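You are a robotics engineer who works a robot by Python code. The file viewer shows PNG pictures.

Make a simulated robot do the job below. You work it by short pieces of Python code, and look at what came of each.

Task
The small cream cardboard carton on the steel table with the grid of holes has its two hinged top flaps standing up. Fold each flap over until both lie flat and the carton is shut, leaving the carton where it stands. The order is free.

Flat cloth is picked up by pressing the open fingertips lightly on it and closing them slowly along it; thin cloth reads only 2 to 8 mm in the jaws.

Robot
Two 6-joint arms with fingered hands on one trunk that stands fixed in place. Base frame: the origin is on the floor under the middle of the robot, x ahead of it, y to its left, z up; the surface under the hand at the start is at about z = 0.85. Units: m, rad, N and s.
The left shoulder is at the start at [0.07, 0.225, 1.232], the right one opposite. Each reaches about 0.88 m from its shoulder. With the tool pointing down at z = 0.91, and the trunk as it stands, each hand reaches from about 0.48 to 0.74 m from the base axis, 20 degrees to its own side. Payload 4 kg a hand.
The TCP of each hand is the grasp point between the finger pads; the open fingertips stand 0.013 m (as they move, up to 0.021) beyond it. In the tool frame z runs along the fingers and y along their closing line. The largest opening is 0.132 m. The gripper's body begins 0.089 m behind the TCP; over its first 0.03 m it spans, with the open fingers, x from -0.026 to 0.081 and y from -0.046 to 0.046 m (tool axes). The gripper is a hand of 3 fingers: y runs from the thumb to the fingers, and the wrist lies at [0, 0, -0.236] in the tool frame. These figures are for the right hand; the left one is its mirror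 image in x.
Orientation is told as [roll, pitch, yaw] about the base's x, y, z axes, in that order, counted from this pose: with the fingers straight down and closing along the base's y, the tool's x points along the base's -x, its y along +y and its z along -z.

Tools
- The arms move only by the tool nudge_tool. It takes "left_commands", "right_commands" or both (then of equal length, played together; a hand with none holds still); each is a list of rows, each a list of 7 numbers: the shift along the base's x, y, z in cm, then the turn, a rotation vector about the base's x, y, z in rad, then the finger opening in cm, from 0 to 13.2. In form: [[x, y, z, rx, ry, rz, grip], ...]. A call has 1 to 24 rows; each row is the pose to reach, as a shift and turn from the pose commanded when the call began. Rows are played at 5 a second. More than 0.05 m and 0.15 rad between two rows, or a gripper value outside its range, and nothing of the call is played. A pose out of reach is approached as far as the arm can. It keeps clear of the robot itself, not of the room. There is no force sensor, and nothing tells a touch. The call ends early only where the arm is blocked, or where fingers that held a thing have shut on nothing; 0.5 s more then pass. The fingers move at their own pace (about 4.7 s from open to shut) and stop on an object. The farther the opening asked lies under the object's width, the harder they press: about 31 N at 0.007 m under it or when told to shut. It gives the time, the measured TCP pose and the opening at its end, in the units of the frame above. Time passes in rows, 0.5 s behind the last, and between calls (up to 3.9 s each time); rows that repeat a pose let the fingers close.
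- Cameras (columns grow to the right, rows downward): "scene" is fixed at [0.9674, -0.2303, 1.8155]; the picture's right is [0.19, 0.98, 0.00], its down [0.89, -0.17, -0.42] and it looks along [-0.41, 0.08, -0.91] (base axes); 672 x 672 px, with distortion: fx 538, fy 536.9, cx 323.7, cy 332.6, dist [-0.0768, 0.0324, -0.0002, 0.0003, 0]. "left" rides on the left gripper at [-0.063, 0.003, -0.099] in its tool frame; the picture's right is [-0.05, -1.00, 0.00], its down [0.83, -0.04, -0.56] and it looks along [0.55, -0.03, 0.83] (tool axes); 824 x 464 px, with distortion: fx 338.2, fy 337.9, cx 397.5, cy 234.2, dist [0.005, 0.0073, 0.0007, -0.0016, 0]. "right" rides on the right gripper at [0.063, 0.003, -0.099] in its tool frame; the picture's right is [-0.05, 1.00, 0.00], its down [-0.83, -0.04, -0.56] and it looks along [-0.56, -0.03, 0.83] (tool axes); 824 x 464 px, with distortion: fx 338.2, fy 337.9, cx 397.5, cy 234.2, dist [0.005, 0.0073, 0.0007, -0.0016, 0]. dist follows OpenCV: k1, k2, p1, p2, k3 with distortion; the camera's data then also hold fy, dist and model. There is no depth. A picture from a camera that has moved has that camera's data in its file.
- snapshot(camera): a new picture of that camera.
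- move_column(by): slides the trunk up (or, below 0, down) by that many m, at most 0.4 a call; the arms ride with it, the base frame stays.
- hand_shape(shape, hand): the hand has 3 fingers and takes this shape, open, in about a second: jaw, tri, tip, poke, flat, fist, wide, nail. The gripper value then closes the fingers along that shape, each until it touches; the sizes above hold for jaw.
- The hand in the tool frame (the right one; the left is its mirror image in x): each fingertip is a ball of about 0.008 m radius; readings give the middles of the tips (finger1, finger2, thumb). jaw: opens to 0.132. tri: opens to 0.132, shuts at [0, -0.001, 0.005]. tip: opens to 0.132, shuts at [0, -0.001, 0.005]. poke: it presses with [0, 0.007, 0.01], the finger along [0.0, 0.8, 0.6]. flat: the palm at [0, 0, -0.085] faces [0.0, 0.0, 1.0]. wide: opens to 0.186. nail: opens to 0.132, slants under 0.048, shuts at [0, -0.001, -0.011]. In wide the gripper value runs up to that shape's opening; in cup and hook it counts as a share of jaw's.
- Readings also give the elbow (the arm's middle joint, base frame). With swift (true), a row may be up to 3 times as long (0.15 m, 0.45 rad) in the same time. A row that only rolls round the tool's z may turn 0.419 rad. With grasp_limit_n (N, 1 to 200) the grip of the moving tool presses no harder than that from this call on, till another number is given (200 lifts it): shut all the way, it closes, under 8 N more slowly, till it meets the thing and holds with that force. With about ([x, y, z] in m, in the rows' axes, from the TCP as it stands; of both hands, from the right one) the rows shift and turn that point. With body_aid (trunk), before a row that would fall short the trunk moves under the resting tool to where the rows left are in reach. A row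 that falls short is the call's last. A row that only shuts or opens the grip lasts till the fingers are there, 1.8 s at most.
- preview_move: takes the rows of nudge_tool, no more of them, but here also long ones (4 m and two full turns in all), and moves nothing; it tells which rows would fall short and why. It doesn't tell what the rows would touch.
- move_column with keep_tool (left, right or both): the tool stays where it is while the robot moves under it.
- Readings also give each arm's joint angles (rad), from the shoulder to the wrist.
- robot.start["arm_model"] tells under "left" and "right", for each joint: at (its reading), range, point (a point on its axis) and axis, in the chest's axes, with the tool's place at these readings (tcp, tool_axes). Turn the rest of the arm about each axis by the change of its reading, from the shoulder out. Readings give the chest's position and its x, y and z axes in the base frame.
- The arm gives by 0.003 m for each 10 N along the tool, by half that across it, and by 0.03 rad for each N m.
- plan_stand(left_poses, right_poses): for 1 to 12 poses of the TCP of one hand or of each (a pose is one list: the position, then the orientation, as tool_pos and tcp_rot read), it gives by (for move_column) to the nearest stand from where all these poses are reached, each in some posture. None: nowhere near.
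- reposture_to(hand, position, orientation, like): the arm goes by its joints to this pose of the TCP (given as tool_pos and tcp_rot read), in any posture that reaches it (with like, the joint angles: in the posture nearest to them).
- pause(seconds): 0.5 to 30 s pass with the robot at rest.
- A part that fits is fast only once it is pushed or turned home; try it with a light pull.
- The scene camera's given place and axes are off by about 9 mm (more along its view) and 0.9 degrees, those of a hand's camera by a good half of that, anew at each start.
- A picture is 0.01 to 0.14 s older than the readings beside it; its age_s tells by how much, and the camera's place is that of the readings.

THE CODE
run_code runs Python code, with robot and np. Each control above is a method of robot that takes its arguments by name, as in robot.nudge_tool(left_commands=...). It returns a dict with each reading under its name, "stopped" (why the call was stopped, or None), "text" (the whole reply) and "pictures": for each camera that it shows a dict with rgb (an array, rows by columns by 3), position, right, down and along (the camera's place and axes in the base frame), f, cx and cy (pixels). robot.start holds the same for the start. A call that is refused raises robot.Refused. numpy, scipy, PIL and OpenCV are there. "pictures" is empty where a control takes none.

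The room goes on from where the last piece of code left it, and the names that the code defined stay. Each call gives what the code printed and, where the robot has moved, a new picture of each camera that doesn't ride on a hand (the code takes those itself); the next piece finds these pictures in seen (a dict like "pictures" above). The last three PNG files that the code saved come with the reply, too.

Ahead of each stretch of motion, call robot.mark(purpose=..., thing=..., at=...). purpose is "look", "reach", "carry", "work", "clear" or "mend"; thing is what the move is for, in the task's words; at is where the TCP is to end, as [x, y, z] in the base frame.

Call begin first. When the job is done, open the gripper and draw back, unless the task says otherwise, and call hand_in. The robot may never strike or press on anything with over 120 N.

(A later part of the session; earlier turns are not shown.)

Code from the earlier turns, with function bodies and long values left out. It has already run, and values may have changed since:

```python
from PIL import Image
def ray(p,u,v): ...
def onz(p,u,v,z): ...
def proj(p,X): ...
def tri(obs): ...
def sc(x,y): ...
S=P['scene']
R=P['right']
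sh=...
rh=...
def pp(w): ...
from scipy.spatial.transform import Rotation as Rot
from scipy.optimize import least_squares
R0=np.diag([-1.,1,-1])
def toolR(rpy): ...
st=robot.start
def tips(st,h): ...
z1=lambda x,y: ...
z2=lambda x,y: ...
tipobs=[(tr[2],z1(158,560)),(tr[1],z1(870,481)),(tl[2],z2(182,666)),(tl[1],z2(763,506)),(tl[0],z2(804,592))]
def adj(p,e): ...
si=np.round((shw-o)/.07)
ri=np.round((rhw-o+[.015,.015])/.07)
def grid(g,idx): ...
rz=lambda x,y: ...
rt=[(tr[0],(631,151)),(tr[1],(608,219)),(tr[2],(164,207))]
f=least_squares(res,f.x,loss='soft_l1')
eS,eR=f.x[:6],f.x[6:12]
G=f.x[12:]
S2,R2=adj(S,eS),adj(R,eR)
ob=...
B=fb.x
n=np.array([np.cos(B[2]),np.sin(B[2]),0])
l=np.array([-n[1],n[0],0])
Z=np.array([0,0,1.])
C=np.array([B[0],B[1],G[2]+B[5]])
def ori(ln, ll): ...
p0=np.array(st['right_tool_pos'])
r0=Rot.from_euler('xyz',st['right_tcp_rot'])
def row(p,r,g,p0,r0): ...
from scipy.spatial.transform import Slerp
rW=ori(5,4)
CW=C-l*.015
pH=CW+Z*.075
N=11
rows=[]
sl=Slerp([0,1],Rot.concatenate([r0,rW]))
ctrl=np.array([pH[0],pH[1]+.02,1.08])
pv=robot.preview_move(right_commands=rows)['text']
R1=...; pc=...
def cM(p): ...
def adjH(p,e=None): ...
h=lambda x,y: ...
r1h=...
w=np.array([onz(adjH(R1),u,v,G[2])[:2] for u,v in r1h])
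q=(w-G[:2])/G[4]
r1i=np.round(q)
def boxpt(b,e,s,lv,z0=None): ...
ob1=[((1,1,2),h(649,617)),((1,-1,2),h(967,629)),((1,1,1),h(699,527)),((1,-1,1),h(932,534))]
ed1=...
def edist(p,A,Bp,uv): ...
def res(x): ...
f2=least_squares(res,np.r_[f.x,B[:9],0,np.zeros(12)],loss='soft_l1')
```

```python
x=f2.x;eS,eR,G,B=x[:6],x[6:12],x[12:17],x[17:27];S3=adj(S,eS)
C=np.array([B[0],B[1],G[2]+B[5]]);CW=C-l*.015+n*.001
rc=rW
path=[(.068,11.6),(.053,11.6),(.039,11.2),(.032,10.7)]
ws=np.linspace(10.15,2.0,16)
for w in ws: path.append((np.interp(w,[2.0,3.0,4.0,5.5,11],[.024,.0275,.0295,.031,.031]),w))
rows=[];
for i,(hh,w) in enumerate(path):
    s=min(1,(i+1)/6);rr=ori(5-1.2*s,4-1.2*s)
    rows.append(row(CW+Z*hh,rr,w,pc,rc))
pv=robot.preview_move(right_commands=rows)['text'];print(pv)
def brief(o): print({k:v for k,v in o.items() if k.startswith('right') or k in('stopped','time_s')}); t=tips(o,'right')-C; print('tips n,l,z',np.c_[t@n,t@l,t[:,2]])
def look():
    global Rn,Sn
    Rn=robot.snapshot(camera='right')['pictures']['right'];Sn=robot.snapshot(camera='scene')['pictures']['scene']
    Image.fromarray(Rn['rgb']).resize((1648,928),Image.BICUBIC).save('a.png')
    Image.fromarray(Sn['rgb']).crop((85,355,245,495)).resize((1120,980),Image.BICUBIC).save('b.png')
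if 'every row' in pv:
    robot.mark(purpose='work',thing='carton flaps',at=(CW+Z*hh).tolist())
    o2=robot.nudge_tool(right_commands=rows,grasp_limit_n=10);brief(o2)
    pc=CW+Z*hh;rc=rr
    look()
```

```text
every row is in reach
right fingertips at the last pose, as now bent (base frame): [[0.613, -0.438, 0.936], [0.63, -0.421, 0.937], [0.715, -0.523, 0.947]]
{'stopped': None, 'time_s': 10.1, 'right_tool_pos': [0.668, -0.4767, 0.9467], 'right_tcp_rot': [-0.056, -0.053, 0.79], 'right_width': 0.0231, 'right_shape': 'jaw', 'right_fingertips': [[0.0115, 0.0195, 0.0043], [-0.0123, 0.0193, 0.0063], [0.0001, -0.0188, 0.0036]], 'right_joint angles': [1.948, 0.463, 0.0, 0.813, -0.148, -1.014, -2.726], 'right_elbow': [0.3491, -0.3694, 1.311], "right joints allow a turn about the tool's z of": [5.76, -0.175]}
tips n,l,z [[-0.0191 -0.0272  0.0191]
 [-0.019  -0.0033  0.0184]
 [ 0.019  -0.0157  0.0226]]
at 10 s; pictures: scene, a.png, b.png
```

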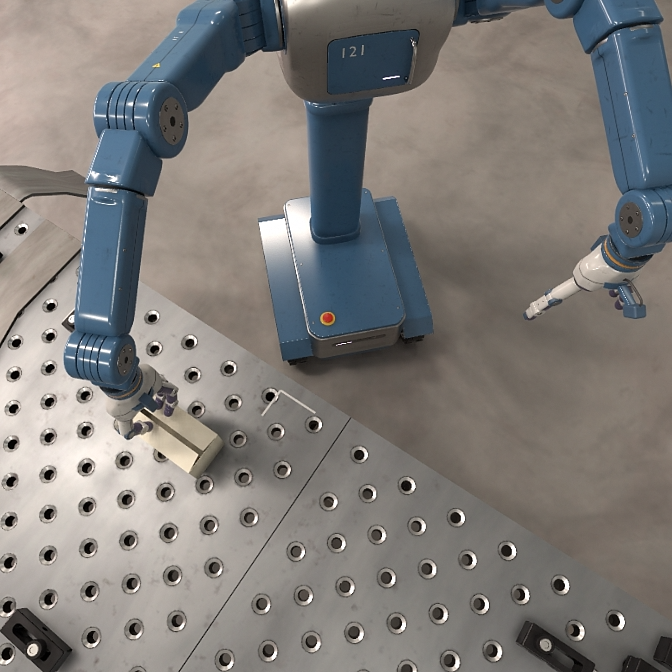

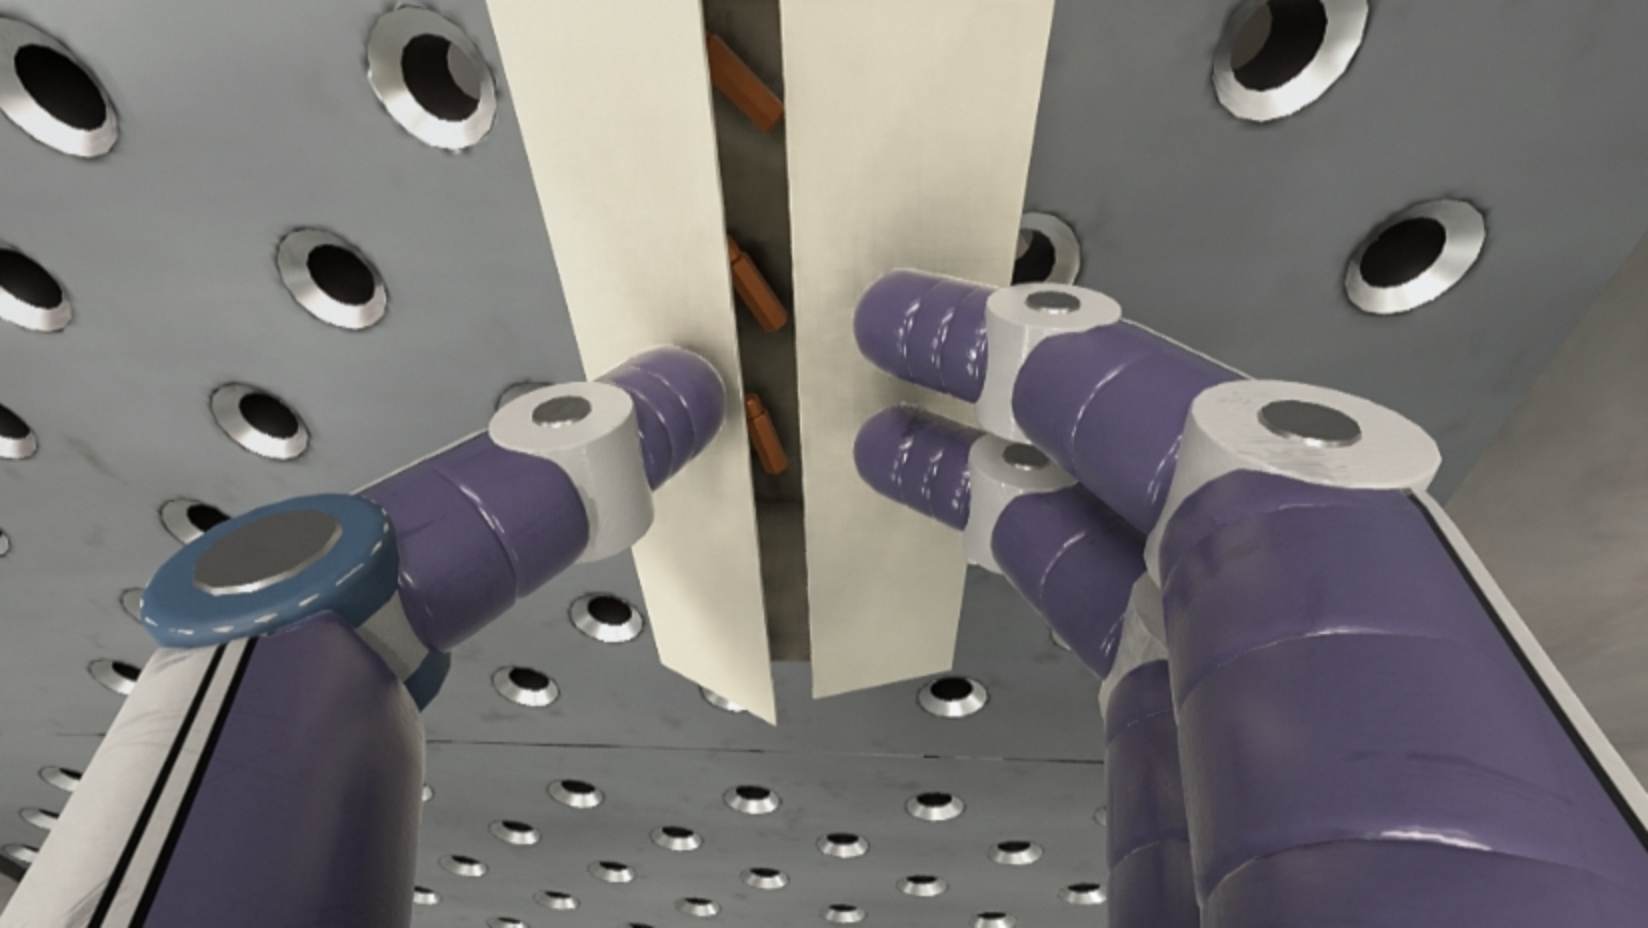

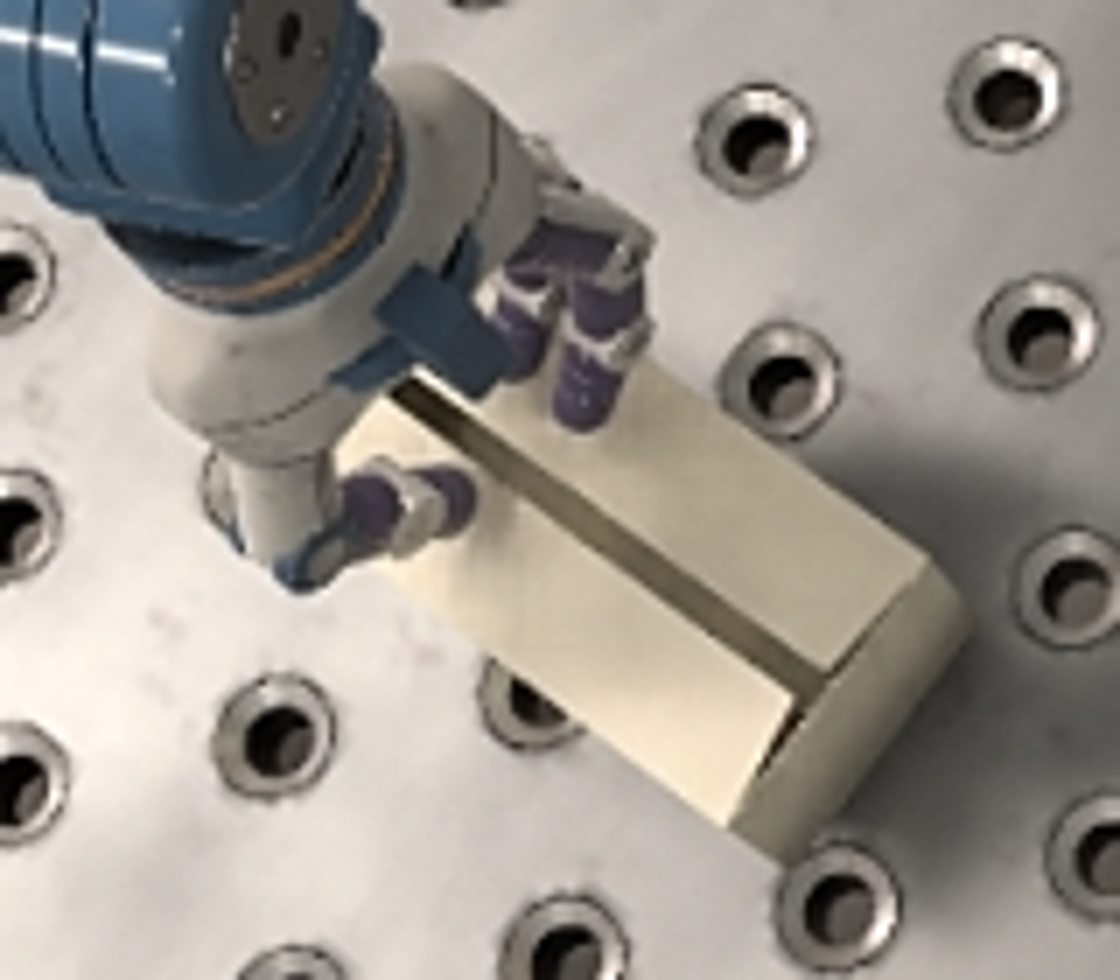

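```python
def endpt(p,u,v,e=1):
    o,d=ray(p,u,v);P0=C+e*l*B[3]/2;X=o+d*((P0-o)@l)/(d@l)-C;return np.array([X@n,X[2]])
Rc=adjH(Rn)
pts=[endpt(Rc,*h(*a)) for a in [(661,662),(776,726),(813,698),(952,669)]]
print(np.array(pts))
for a,b in [(0,1),(3,2)]:
    d=pts[b]-pts[a];print(np.linalg.norm(d),np.degrees(np.arctan2(d[1],abs(d[0]))))
for ln,ll in [(0,0),(0,3),(1,2),(1.5,2),(2,2)]:
    print(ln,ll,robot.preview_move(right_commands=[row(CW+Z*.011,ori(ln,ll),1.4,pc,rc)])['text'][:200])
```

```text
[[ 0.0393  0.0006]
 [ 0.0056  0.0191]
 [-0.0034  0.0107]
 [-0.0405  0.0006]]
0.038453435175057386 28.78121625381429
0.03850638032018394 15.246670102426942
0 0 right hand would fall short: row 1 (row 1: the arm is stretched; short by 0.004 m and 0.017 rad; no clear posture reaches the last pose from here; it does with the tool turned by [-0.192, -0.192, 0.0]
0 3 every row is in reach
right fingertips at the last pose, as now bent (base frame): [[0.646, -0.471, 0.927], [0.663, -0.454, 0.929], [0.68, -0.488, 0.93]]
1 2 every row is in reach
right fingertips at the last pose, as now bent (base frame): [[0.646, -0.471, 0.927], [0.663, -0.454, 0.928], [0.68, -0.488, 0.93]]
1.5 2 every row is in reach
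right fingertips at the last pose, as now bent (base frame): [[0.646, -0.471, 0.927], [0.663, -0.454, 0.928], [0.68, -0.488, 0.931]]
2 2 every row is in reach
right fingertips at the last pose, as now bent (base frame): [[0.646, -0.471, 0.927], [0.663, -0.454, 0.928], [0.68, -0.488, 0.931]]
at 10 s; pictures: scene
```

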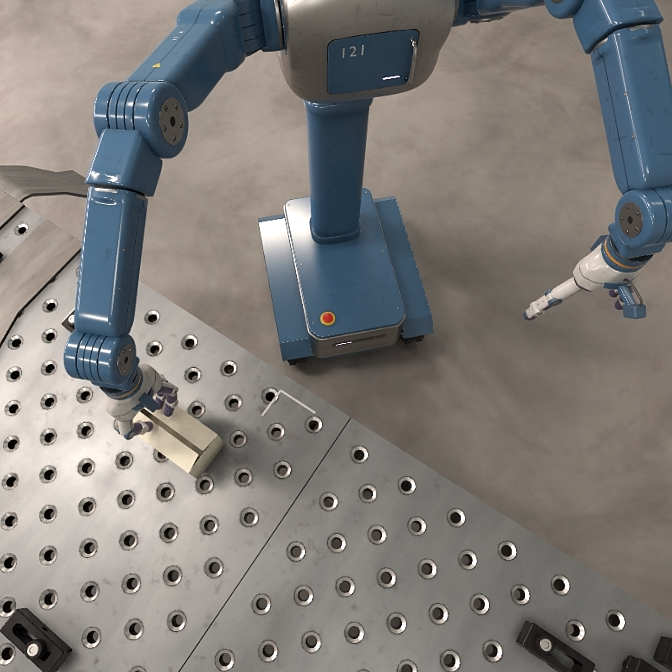

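```python
rows=[]
for s,hh,w in [(.25,.021,1.6),(.5,.0175,1.6),(.75,.0145,1.6),(.92,.0125,1.6),(1,.0113,1.6)]:
    rr=ori(3.8-2.5*s,2.8-.6*s);rows.append(row(CW+Z*hh,rr,w,pc,rc))
robot.mark(purpose='work',thing='carton flaps',at=(CW+Z*hh).tolist())
o3=robot.nudge_tool(right_commands=rows);brief(o3)
pc=CW+Z*hh;rc=rr
look()
```

```text
{'stopped': None, 'time_s': 11.6, 'right_tool_pos': [0.6679, -0.4766, 0.935], 'right_tcp_rot': [-0.003, -0.038, 0.783], 'right_width': 0.0151, 'right_shape': 'jaw', 'right_fingertips': [[0.012, 0.0154, 0.0051], [-0.0118, 0.0164, 0.0055], [0.0005, -0.017, 0.0048]], 'right_joint angles': [1.838, 0.447, 0.0, 0.648, -0.08, -1.134, -2.754], 'right_elbow': [0.3589, -0.3611, 1.2797], "right joints allow a turn about the tool's z of": [5.76, -0.175]}
tips n,l,z [[-0.0154 -0.0277  0.0078]
 [-0.0165 -0.0039  0.0083]
 [ 0.0169 -0.0161  0.0086]]
at 12 s; pictures: scene, a.png, b.png
```

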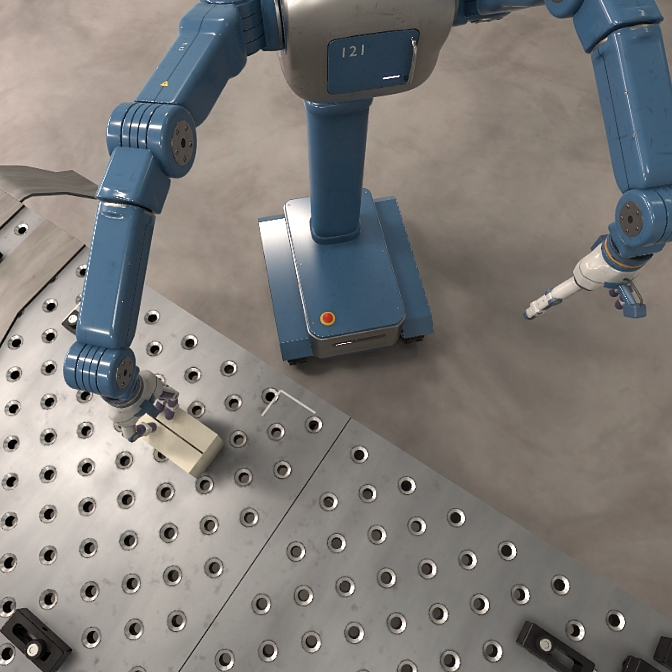

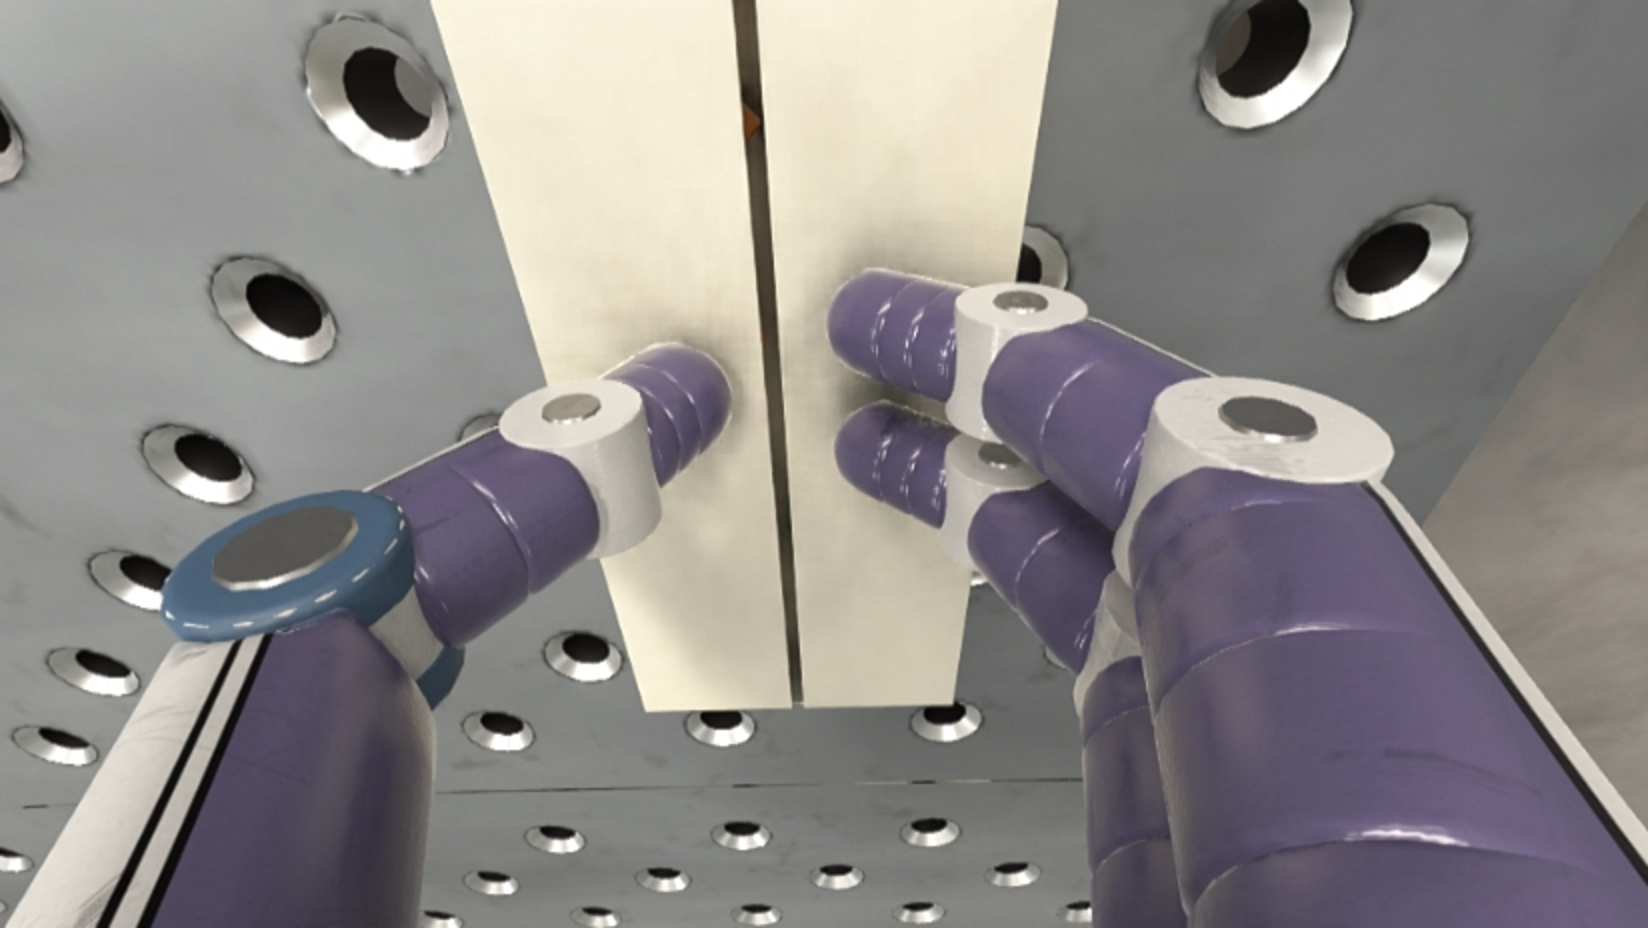

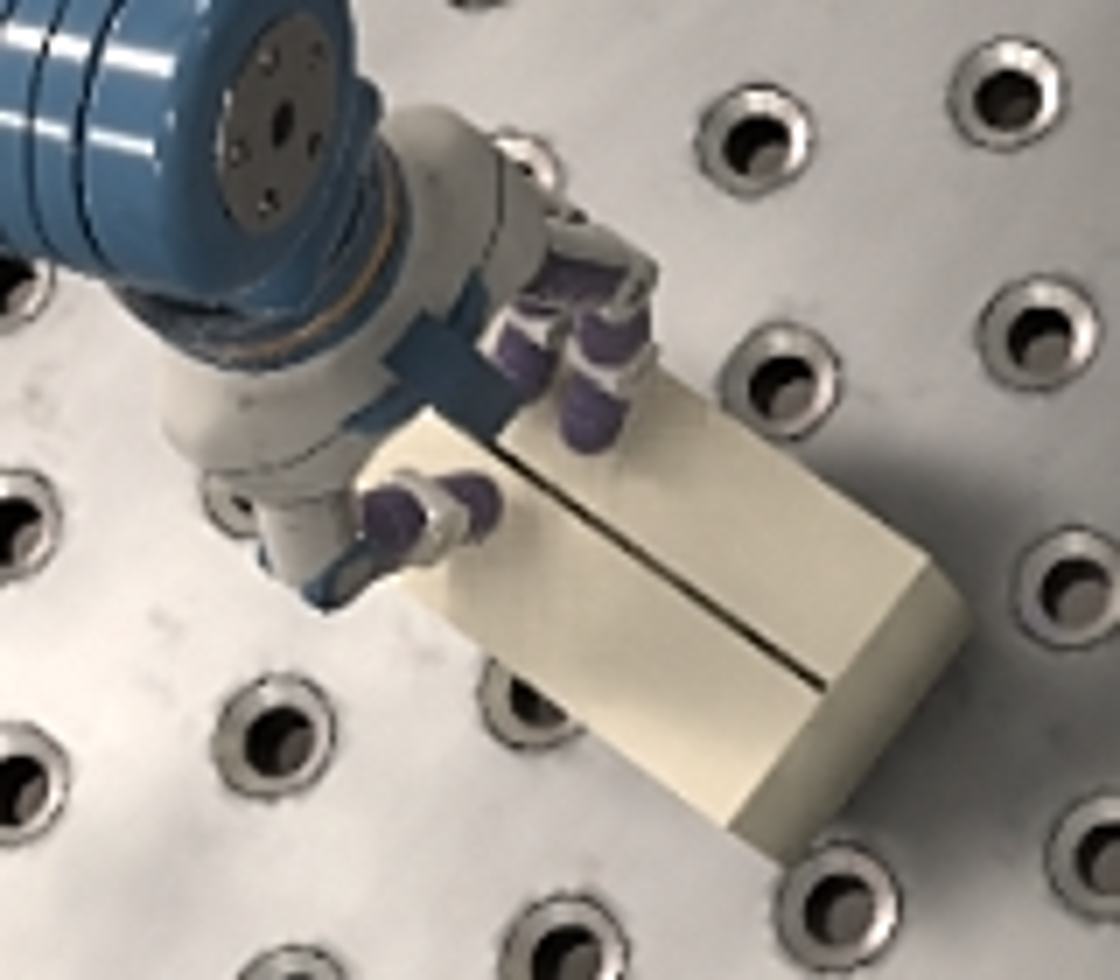

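```python
rows=[]
for s,hh,w in [(.1,.016,1.6),(.3,.026,2.1),(.55,.04,2.7),(.8,.055,3.3),(1,.068,3.9)]:
    rr=ori(1.3+3.7*s,2.2+1.8*s);rows.append(row(CW+Z*hh,rr,w,pc,rc))
robot.mark(purpose='clear',thing='carton',at=(CW+Z*hh).tolist())
o4=robot.nudge_tool(right_commands=rows);brief(o4)
pc=CW+Z*hh;rc=rr
look()
```

```text
{'stopped': None, 'time_s': 13.2, 'right_tool_pos': [0.6688, -0.4756, 0.9895], 'right_tcp_rot': [-0.085, -0.073, 0.793], 'right_width': 0.0368, 'right_shape': 'jaw', 'right_fingertips': [[0.0125, 0.027, 0.006], [-0.0121, 0.0274, 0.0064], [0.0002, -0.0281, 0.0041]], 'right_joint angles': [2.08, 0.476, 0.0, 0.911, -0.213, -1.007, -2.695], 'right_elbow': [0.3372, -0.3726, 1.3463], "right joints allow a turn about the tool's z of": [5.585, -0.175]}
tips n,l,z [[-0.0264 -0.0267  0.0588]
 [-0.027  -0.0021  0.0601]
 [ 0.0282 -0.0143  0.0662]]
at 13 s; pictures: scene, a.png, b.png
```

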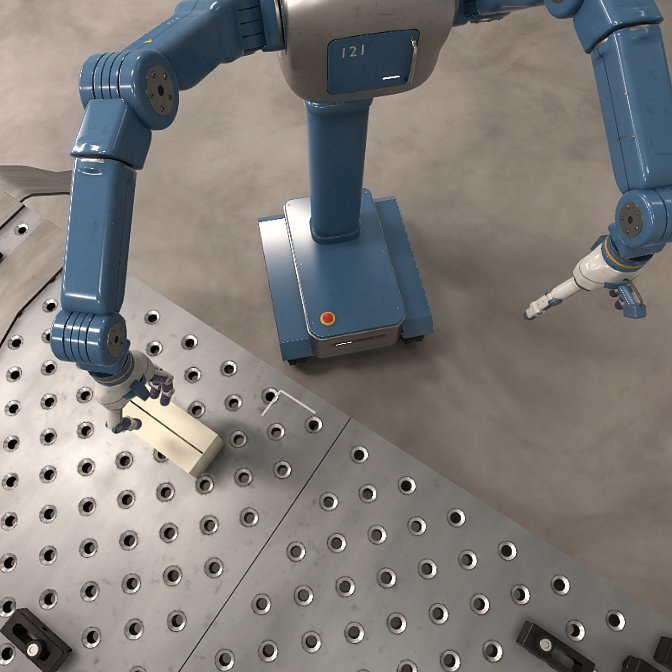

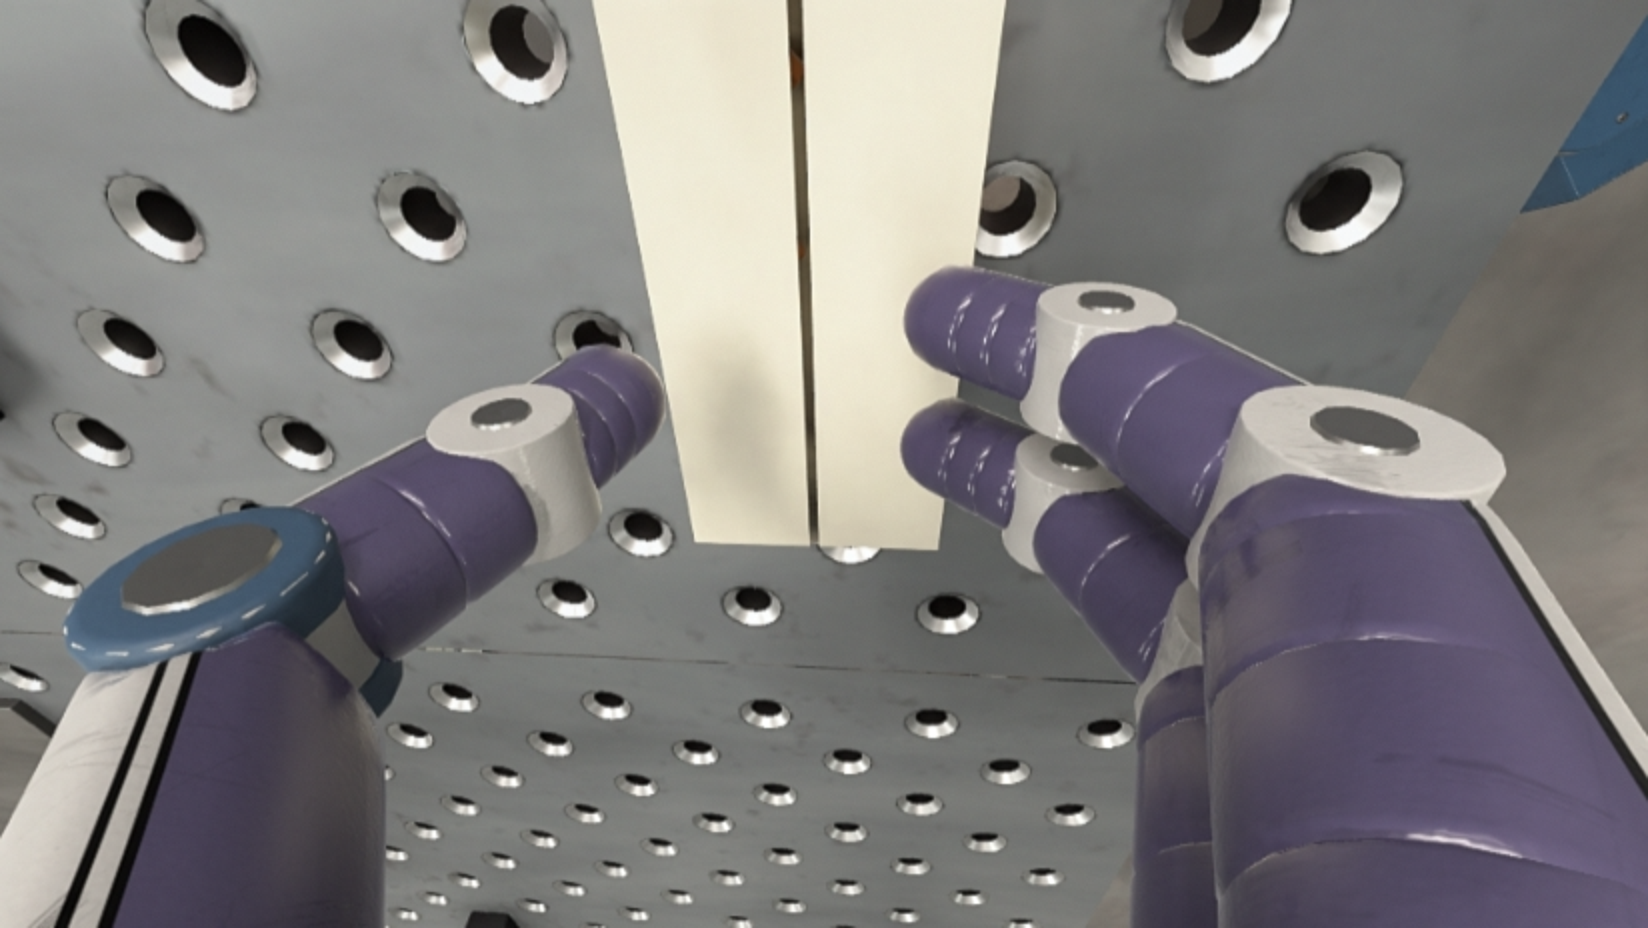

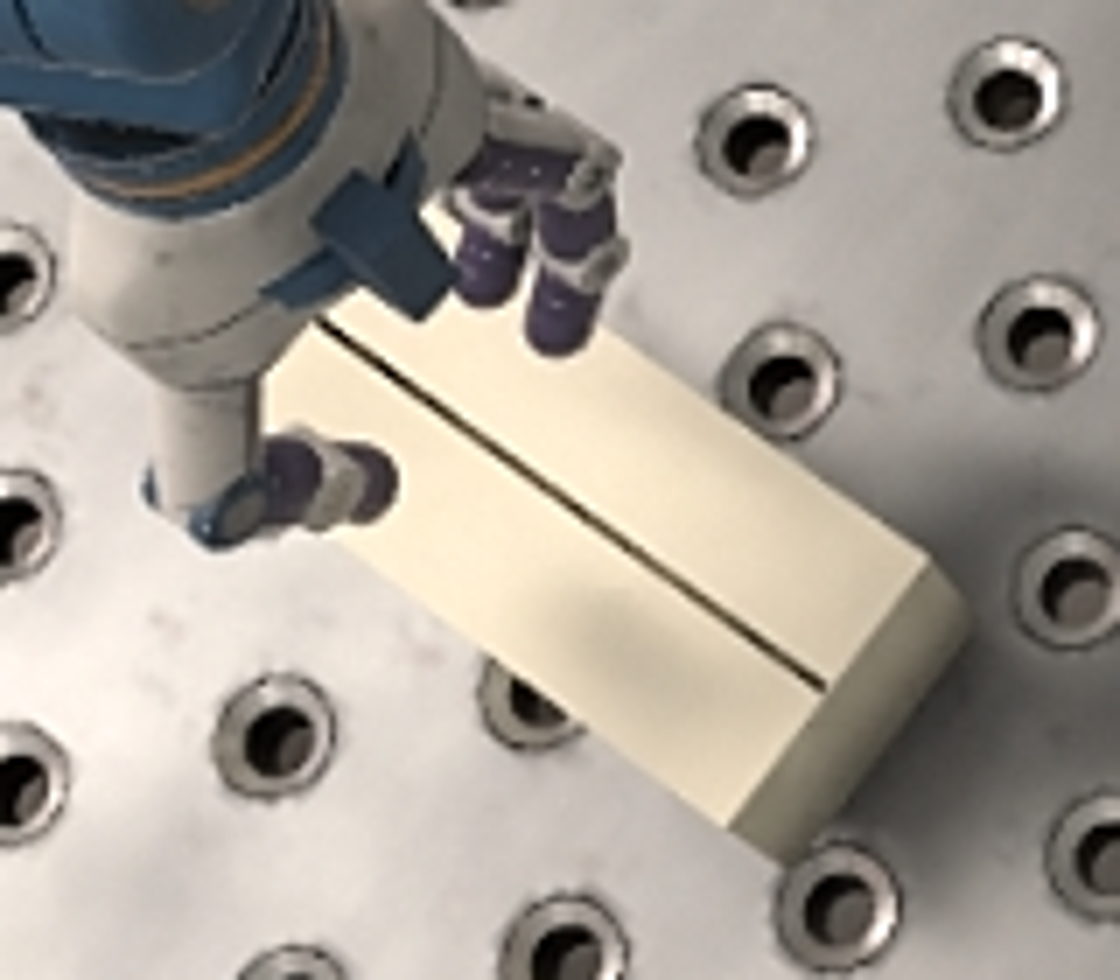

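```python
pE=np.array([.62,-.38,1.09]);N=14;rows=[]
for i in range(1,N+1):
    t=i/N;s=t*t*(3-2*t)
    rows.append(row(pc+(pE-pc)*s,rc,min(13.2,3.9+.75*i),pc,rc))
pv=robot.preview_move(right_commands=rows)['text'];print(pv)
if 'every row' in pv:
    robot.mark(purpose='clear',thing='carton',at=pE.tolist())
    o5=robot.nudge_tool(right_commands=rows);brief(o5);pc=pE
    look()
```

```text
every row is in reach
right fingertips at the last pose, as now bent (base frame): [[0.592, -0.369, 1.081], [0.608, -0.352, 1.083], [0.638, -0.399, 1.089]]
{'stopped': None, 'time_s': 16.4, 'right_tool_pos': [0.6184, -0.3786, 1.0903], 'right_tcp_rot': [-0.082, -0.076, 0.79], 'right_width': 0.1318, 'right_shape': 'jaw', 'right_fingertips': [[0.0112, 0.0729, 0.0045], [-0.012, 0.0747, 0.0048], [0.0005, -0.0753, 0.0037]], 'right_joint angles': [2.505, 0.38, 0.0, 1.393, -0.337, -0.97, -2.435], 'right_elbow': [0.2714, -0.3449, 1.457], "right joints allow a turn about the tool's z of": [5.411, -0.524]}
tips n,l,z [[-0.1767  0.0071  0.1574]
 [-0.1787  0.0302  0.1588]
 [-0.0291  0.018   0.1711]]
at 16 s; pictures: scene, a.png, b.png
```

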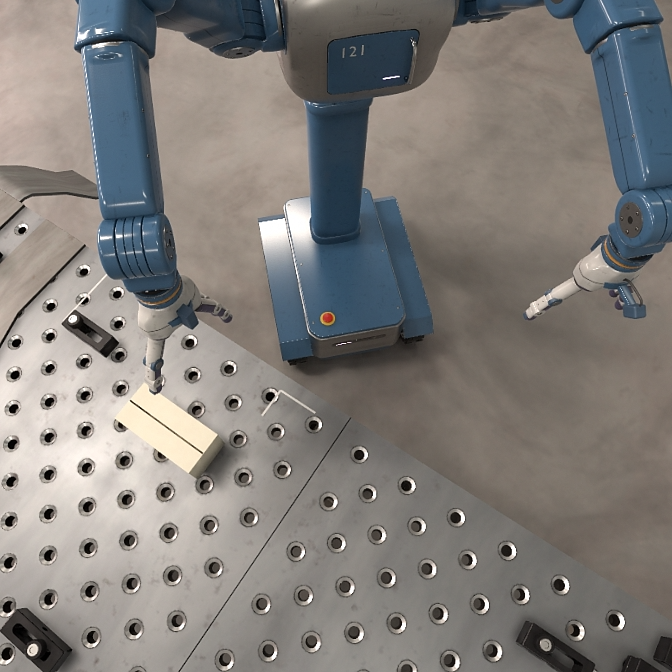

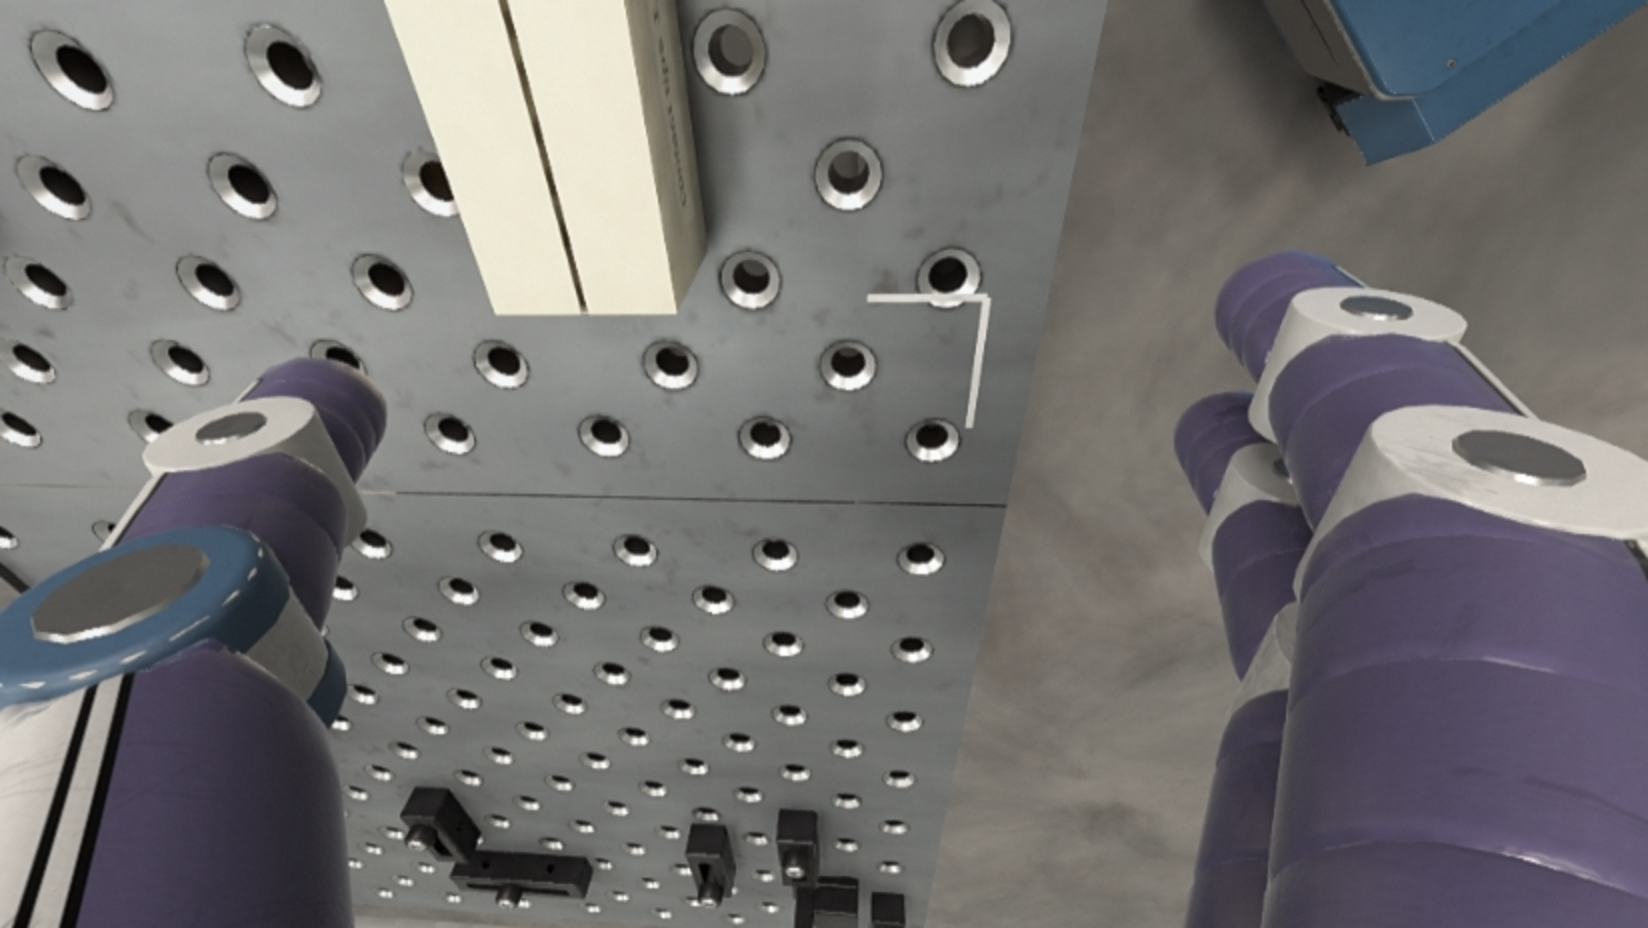

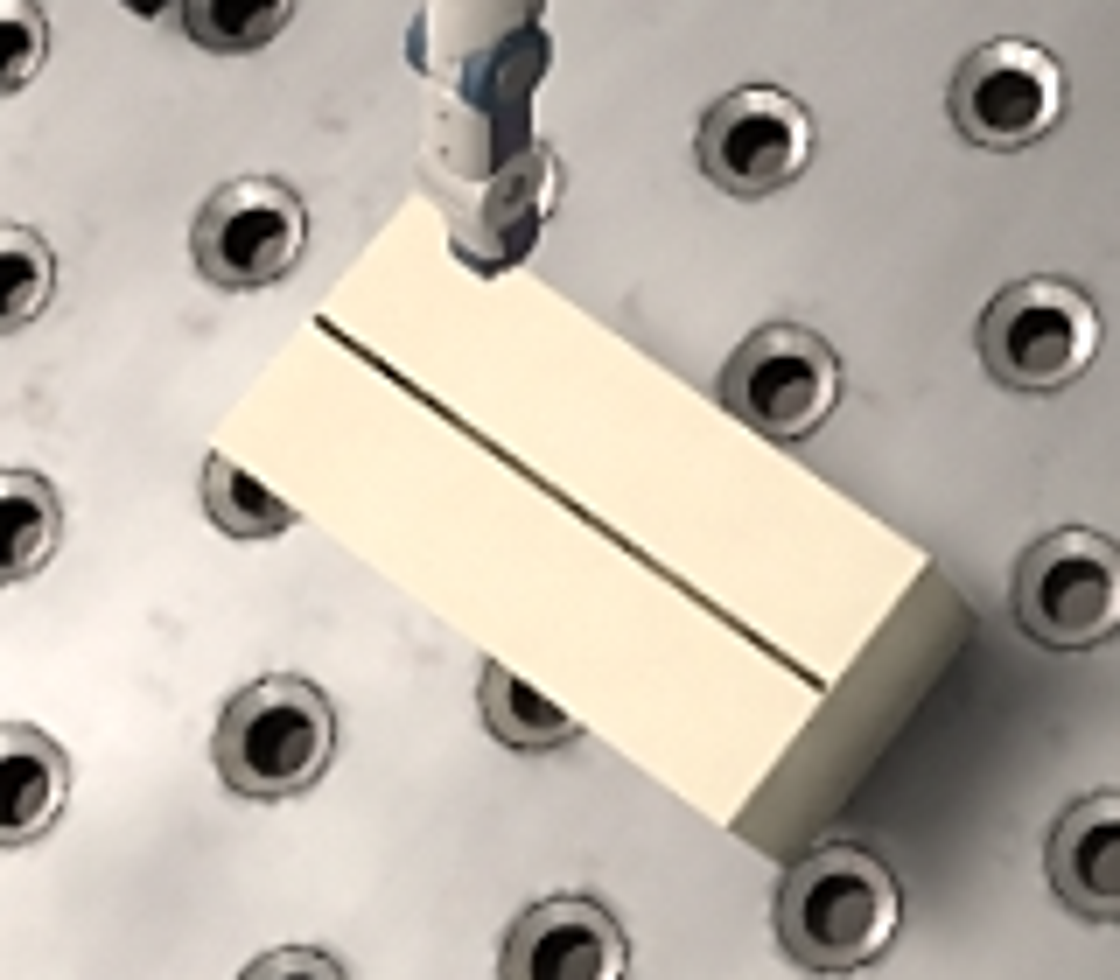

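Request:
hand_in()

```text
Handed in.
```

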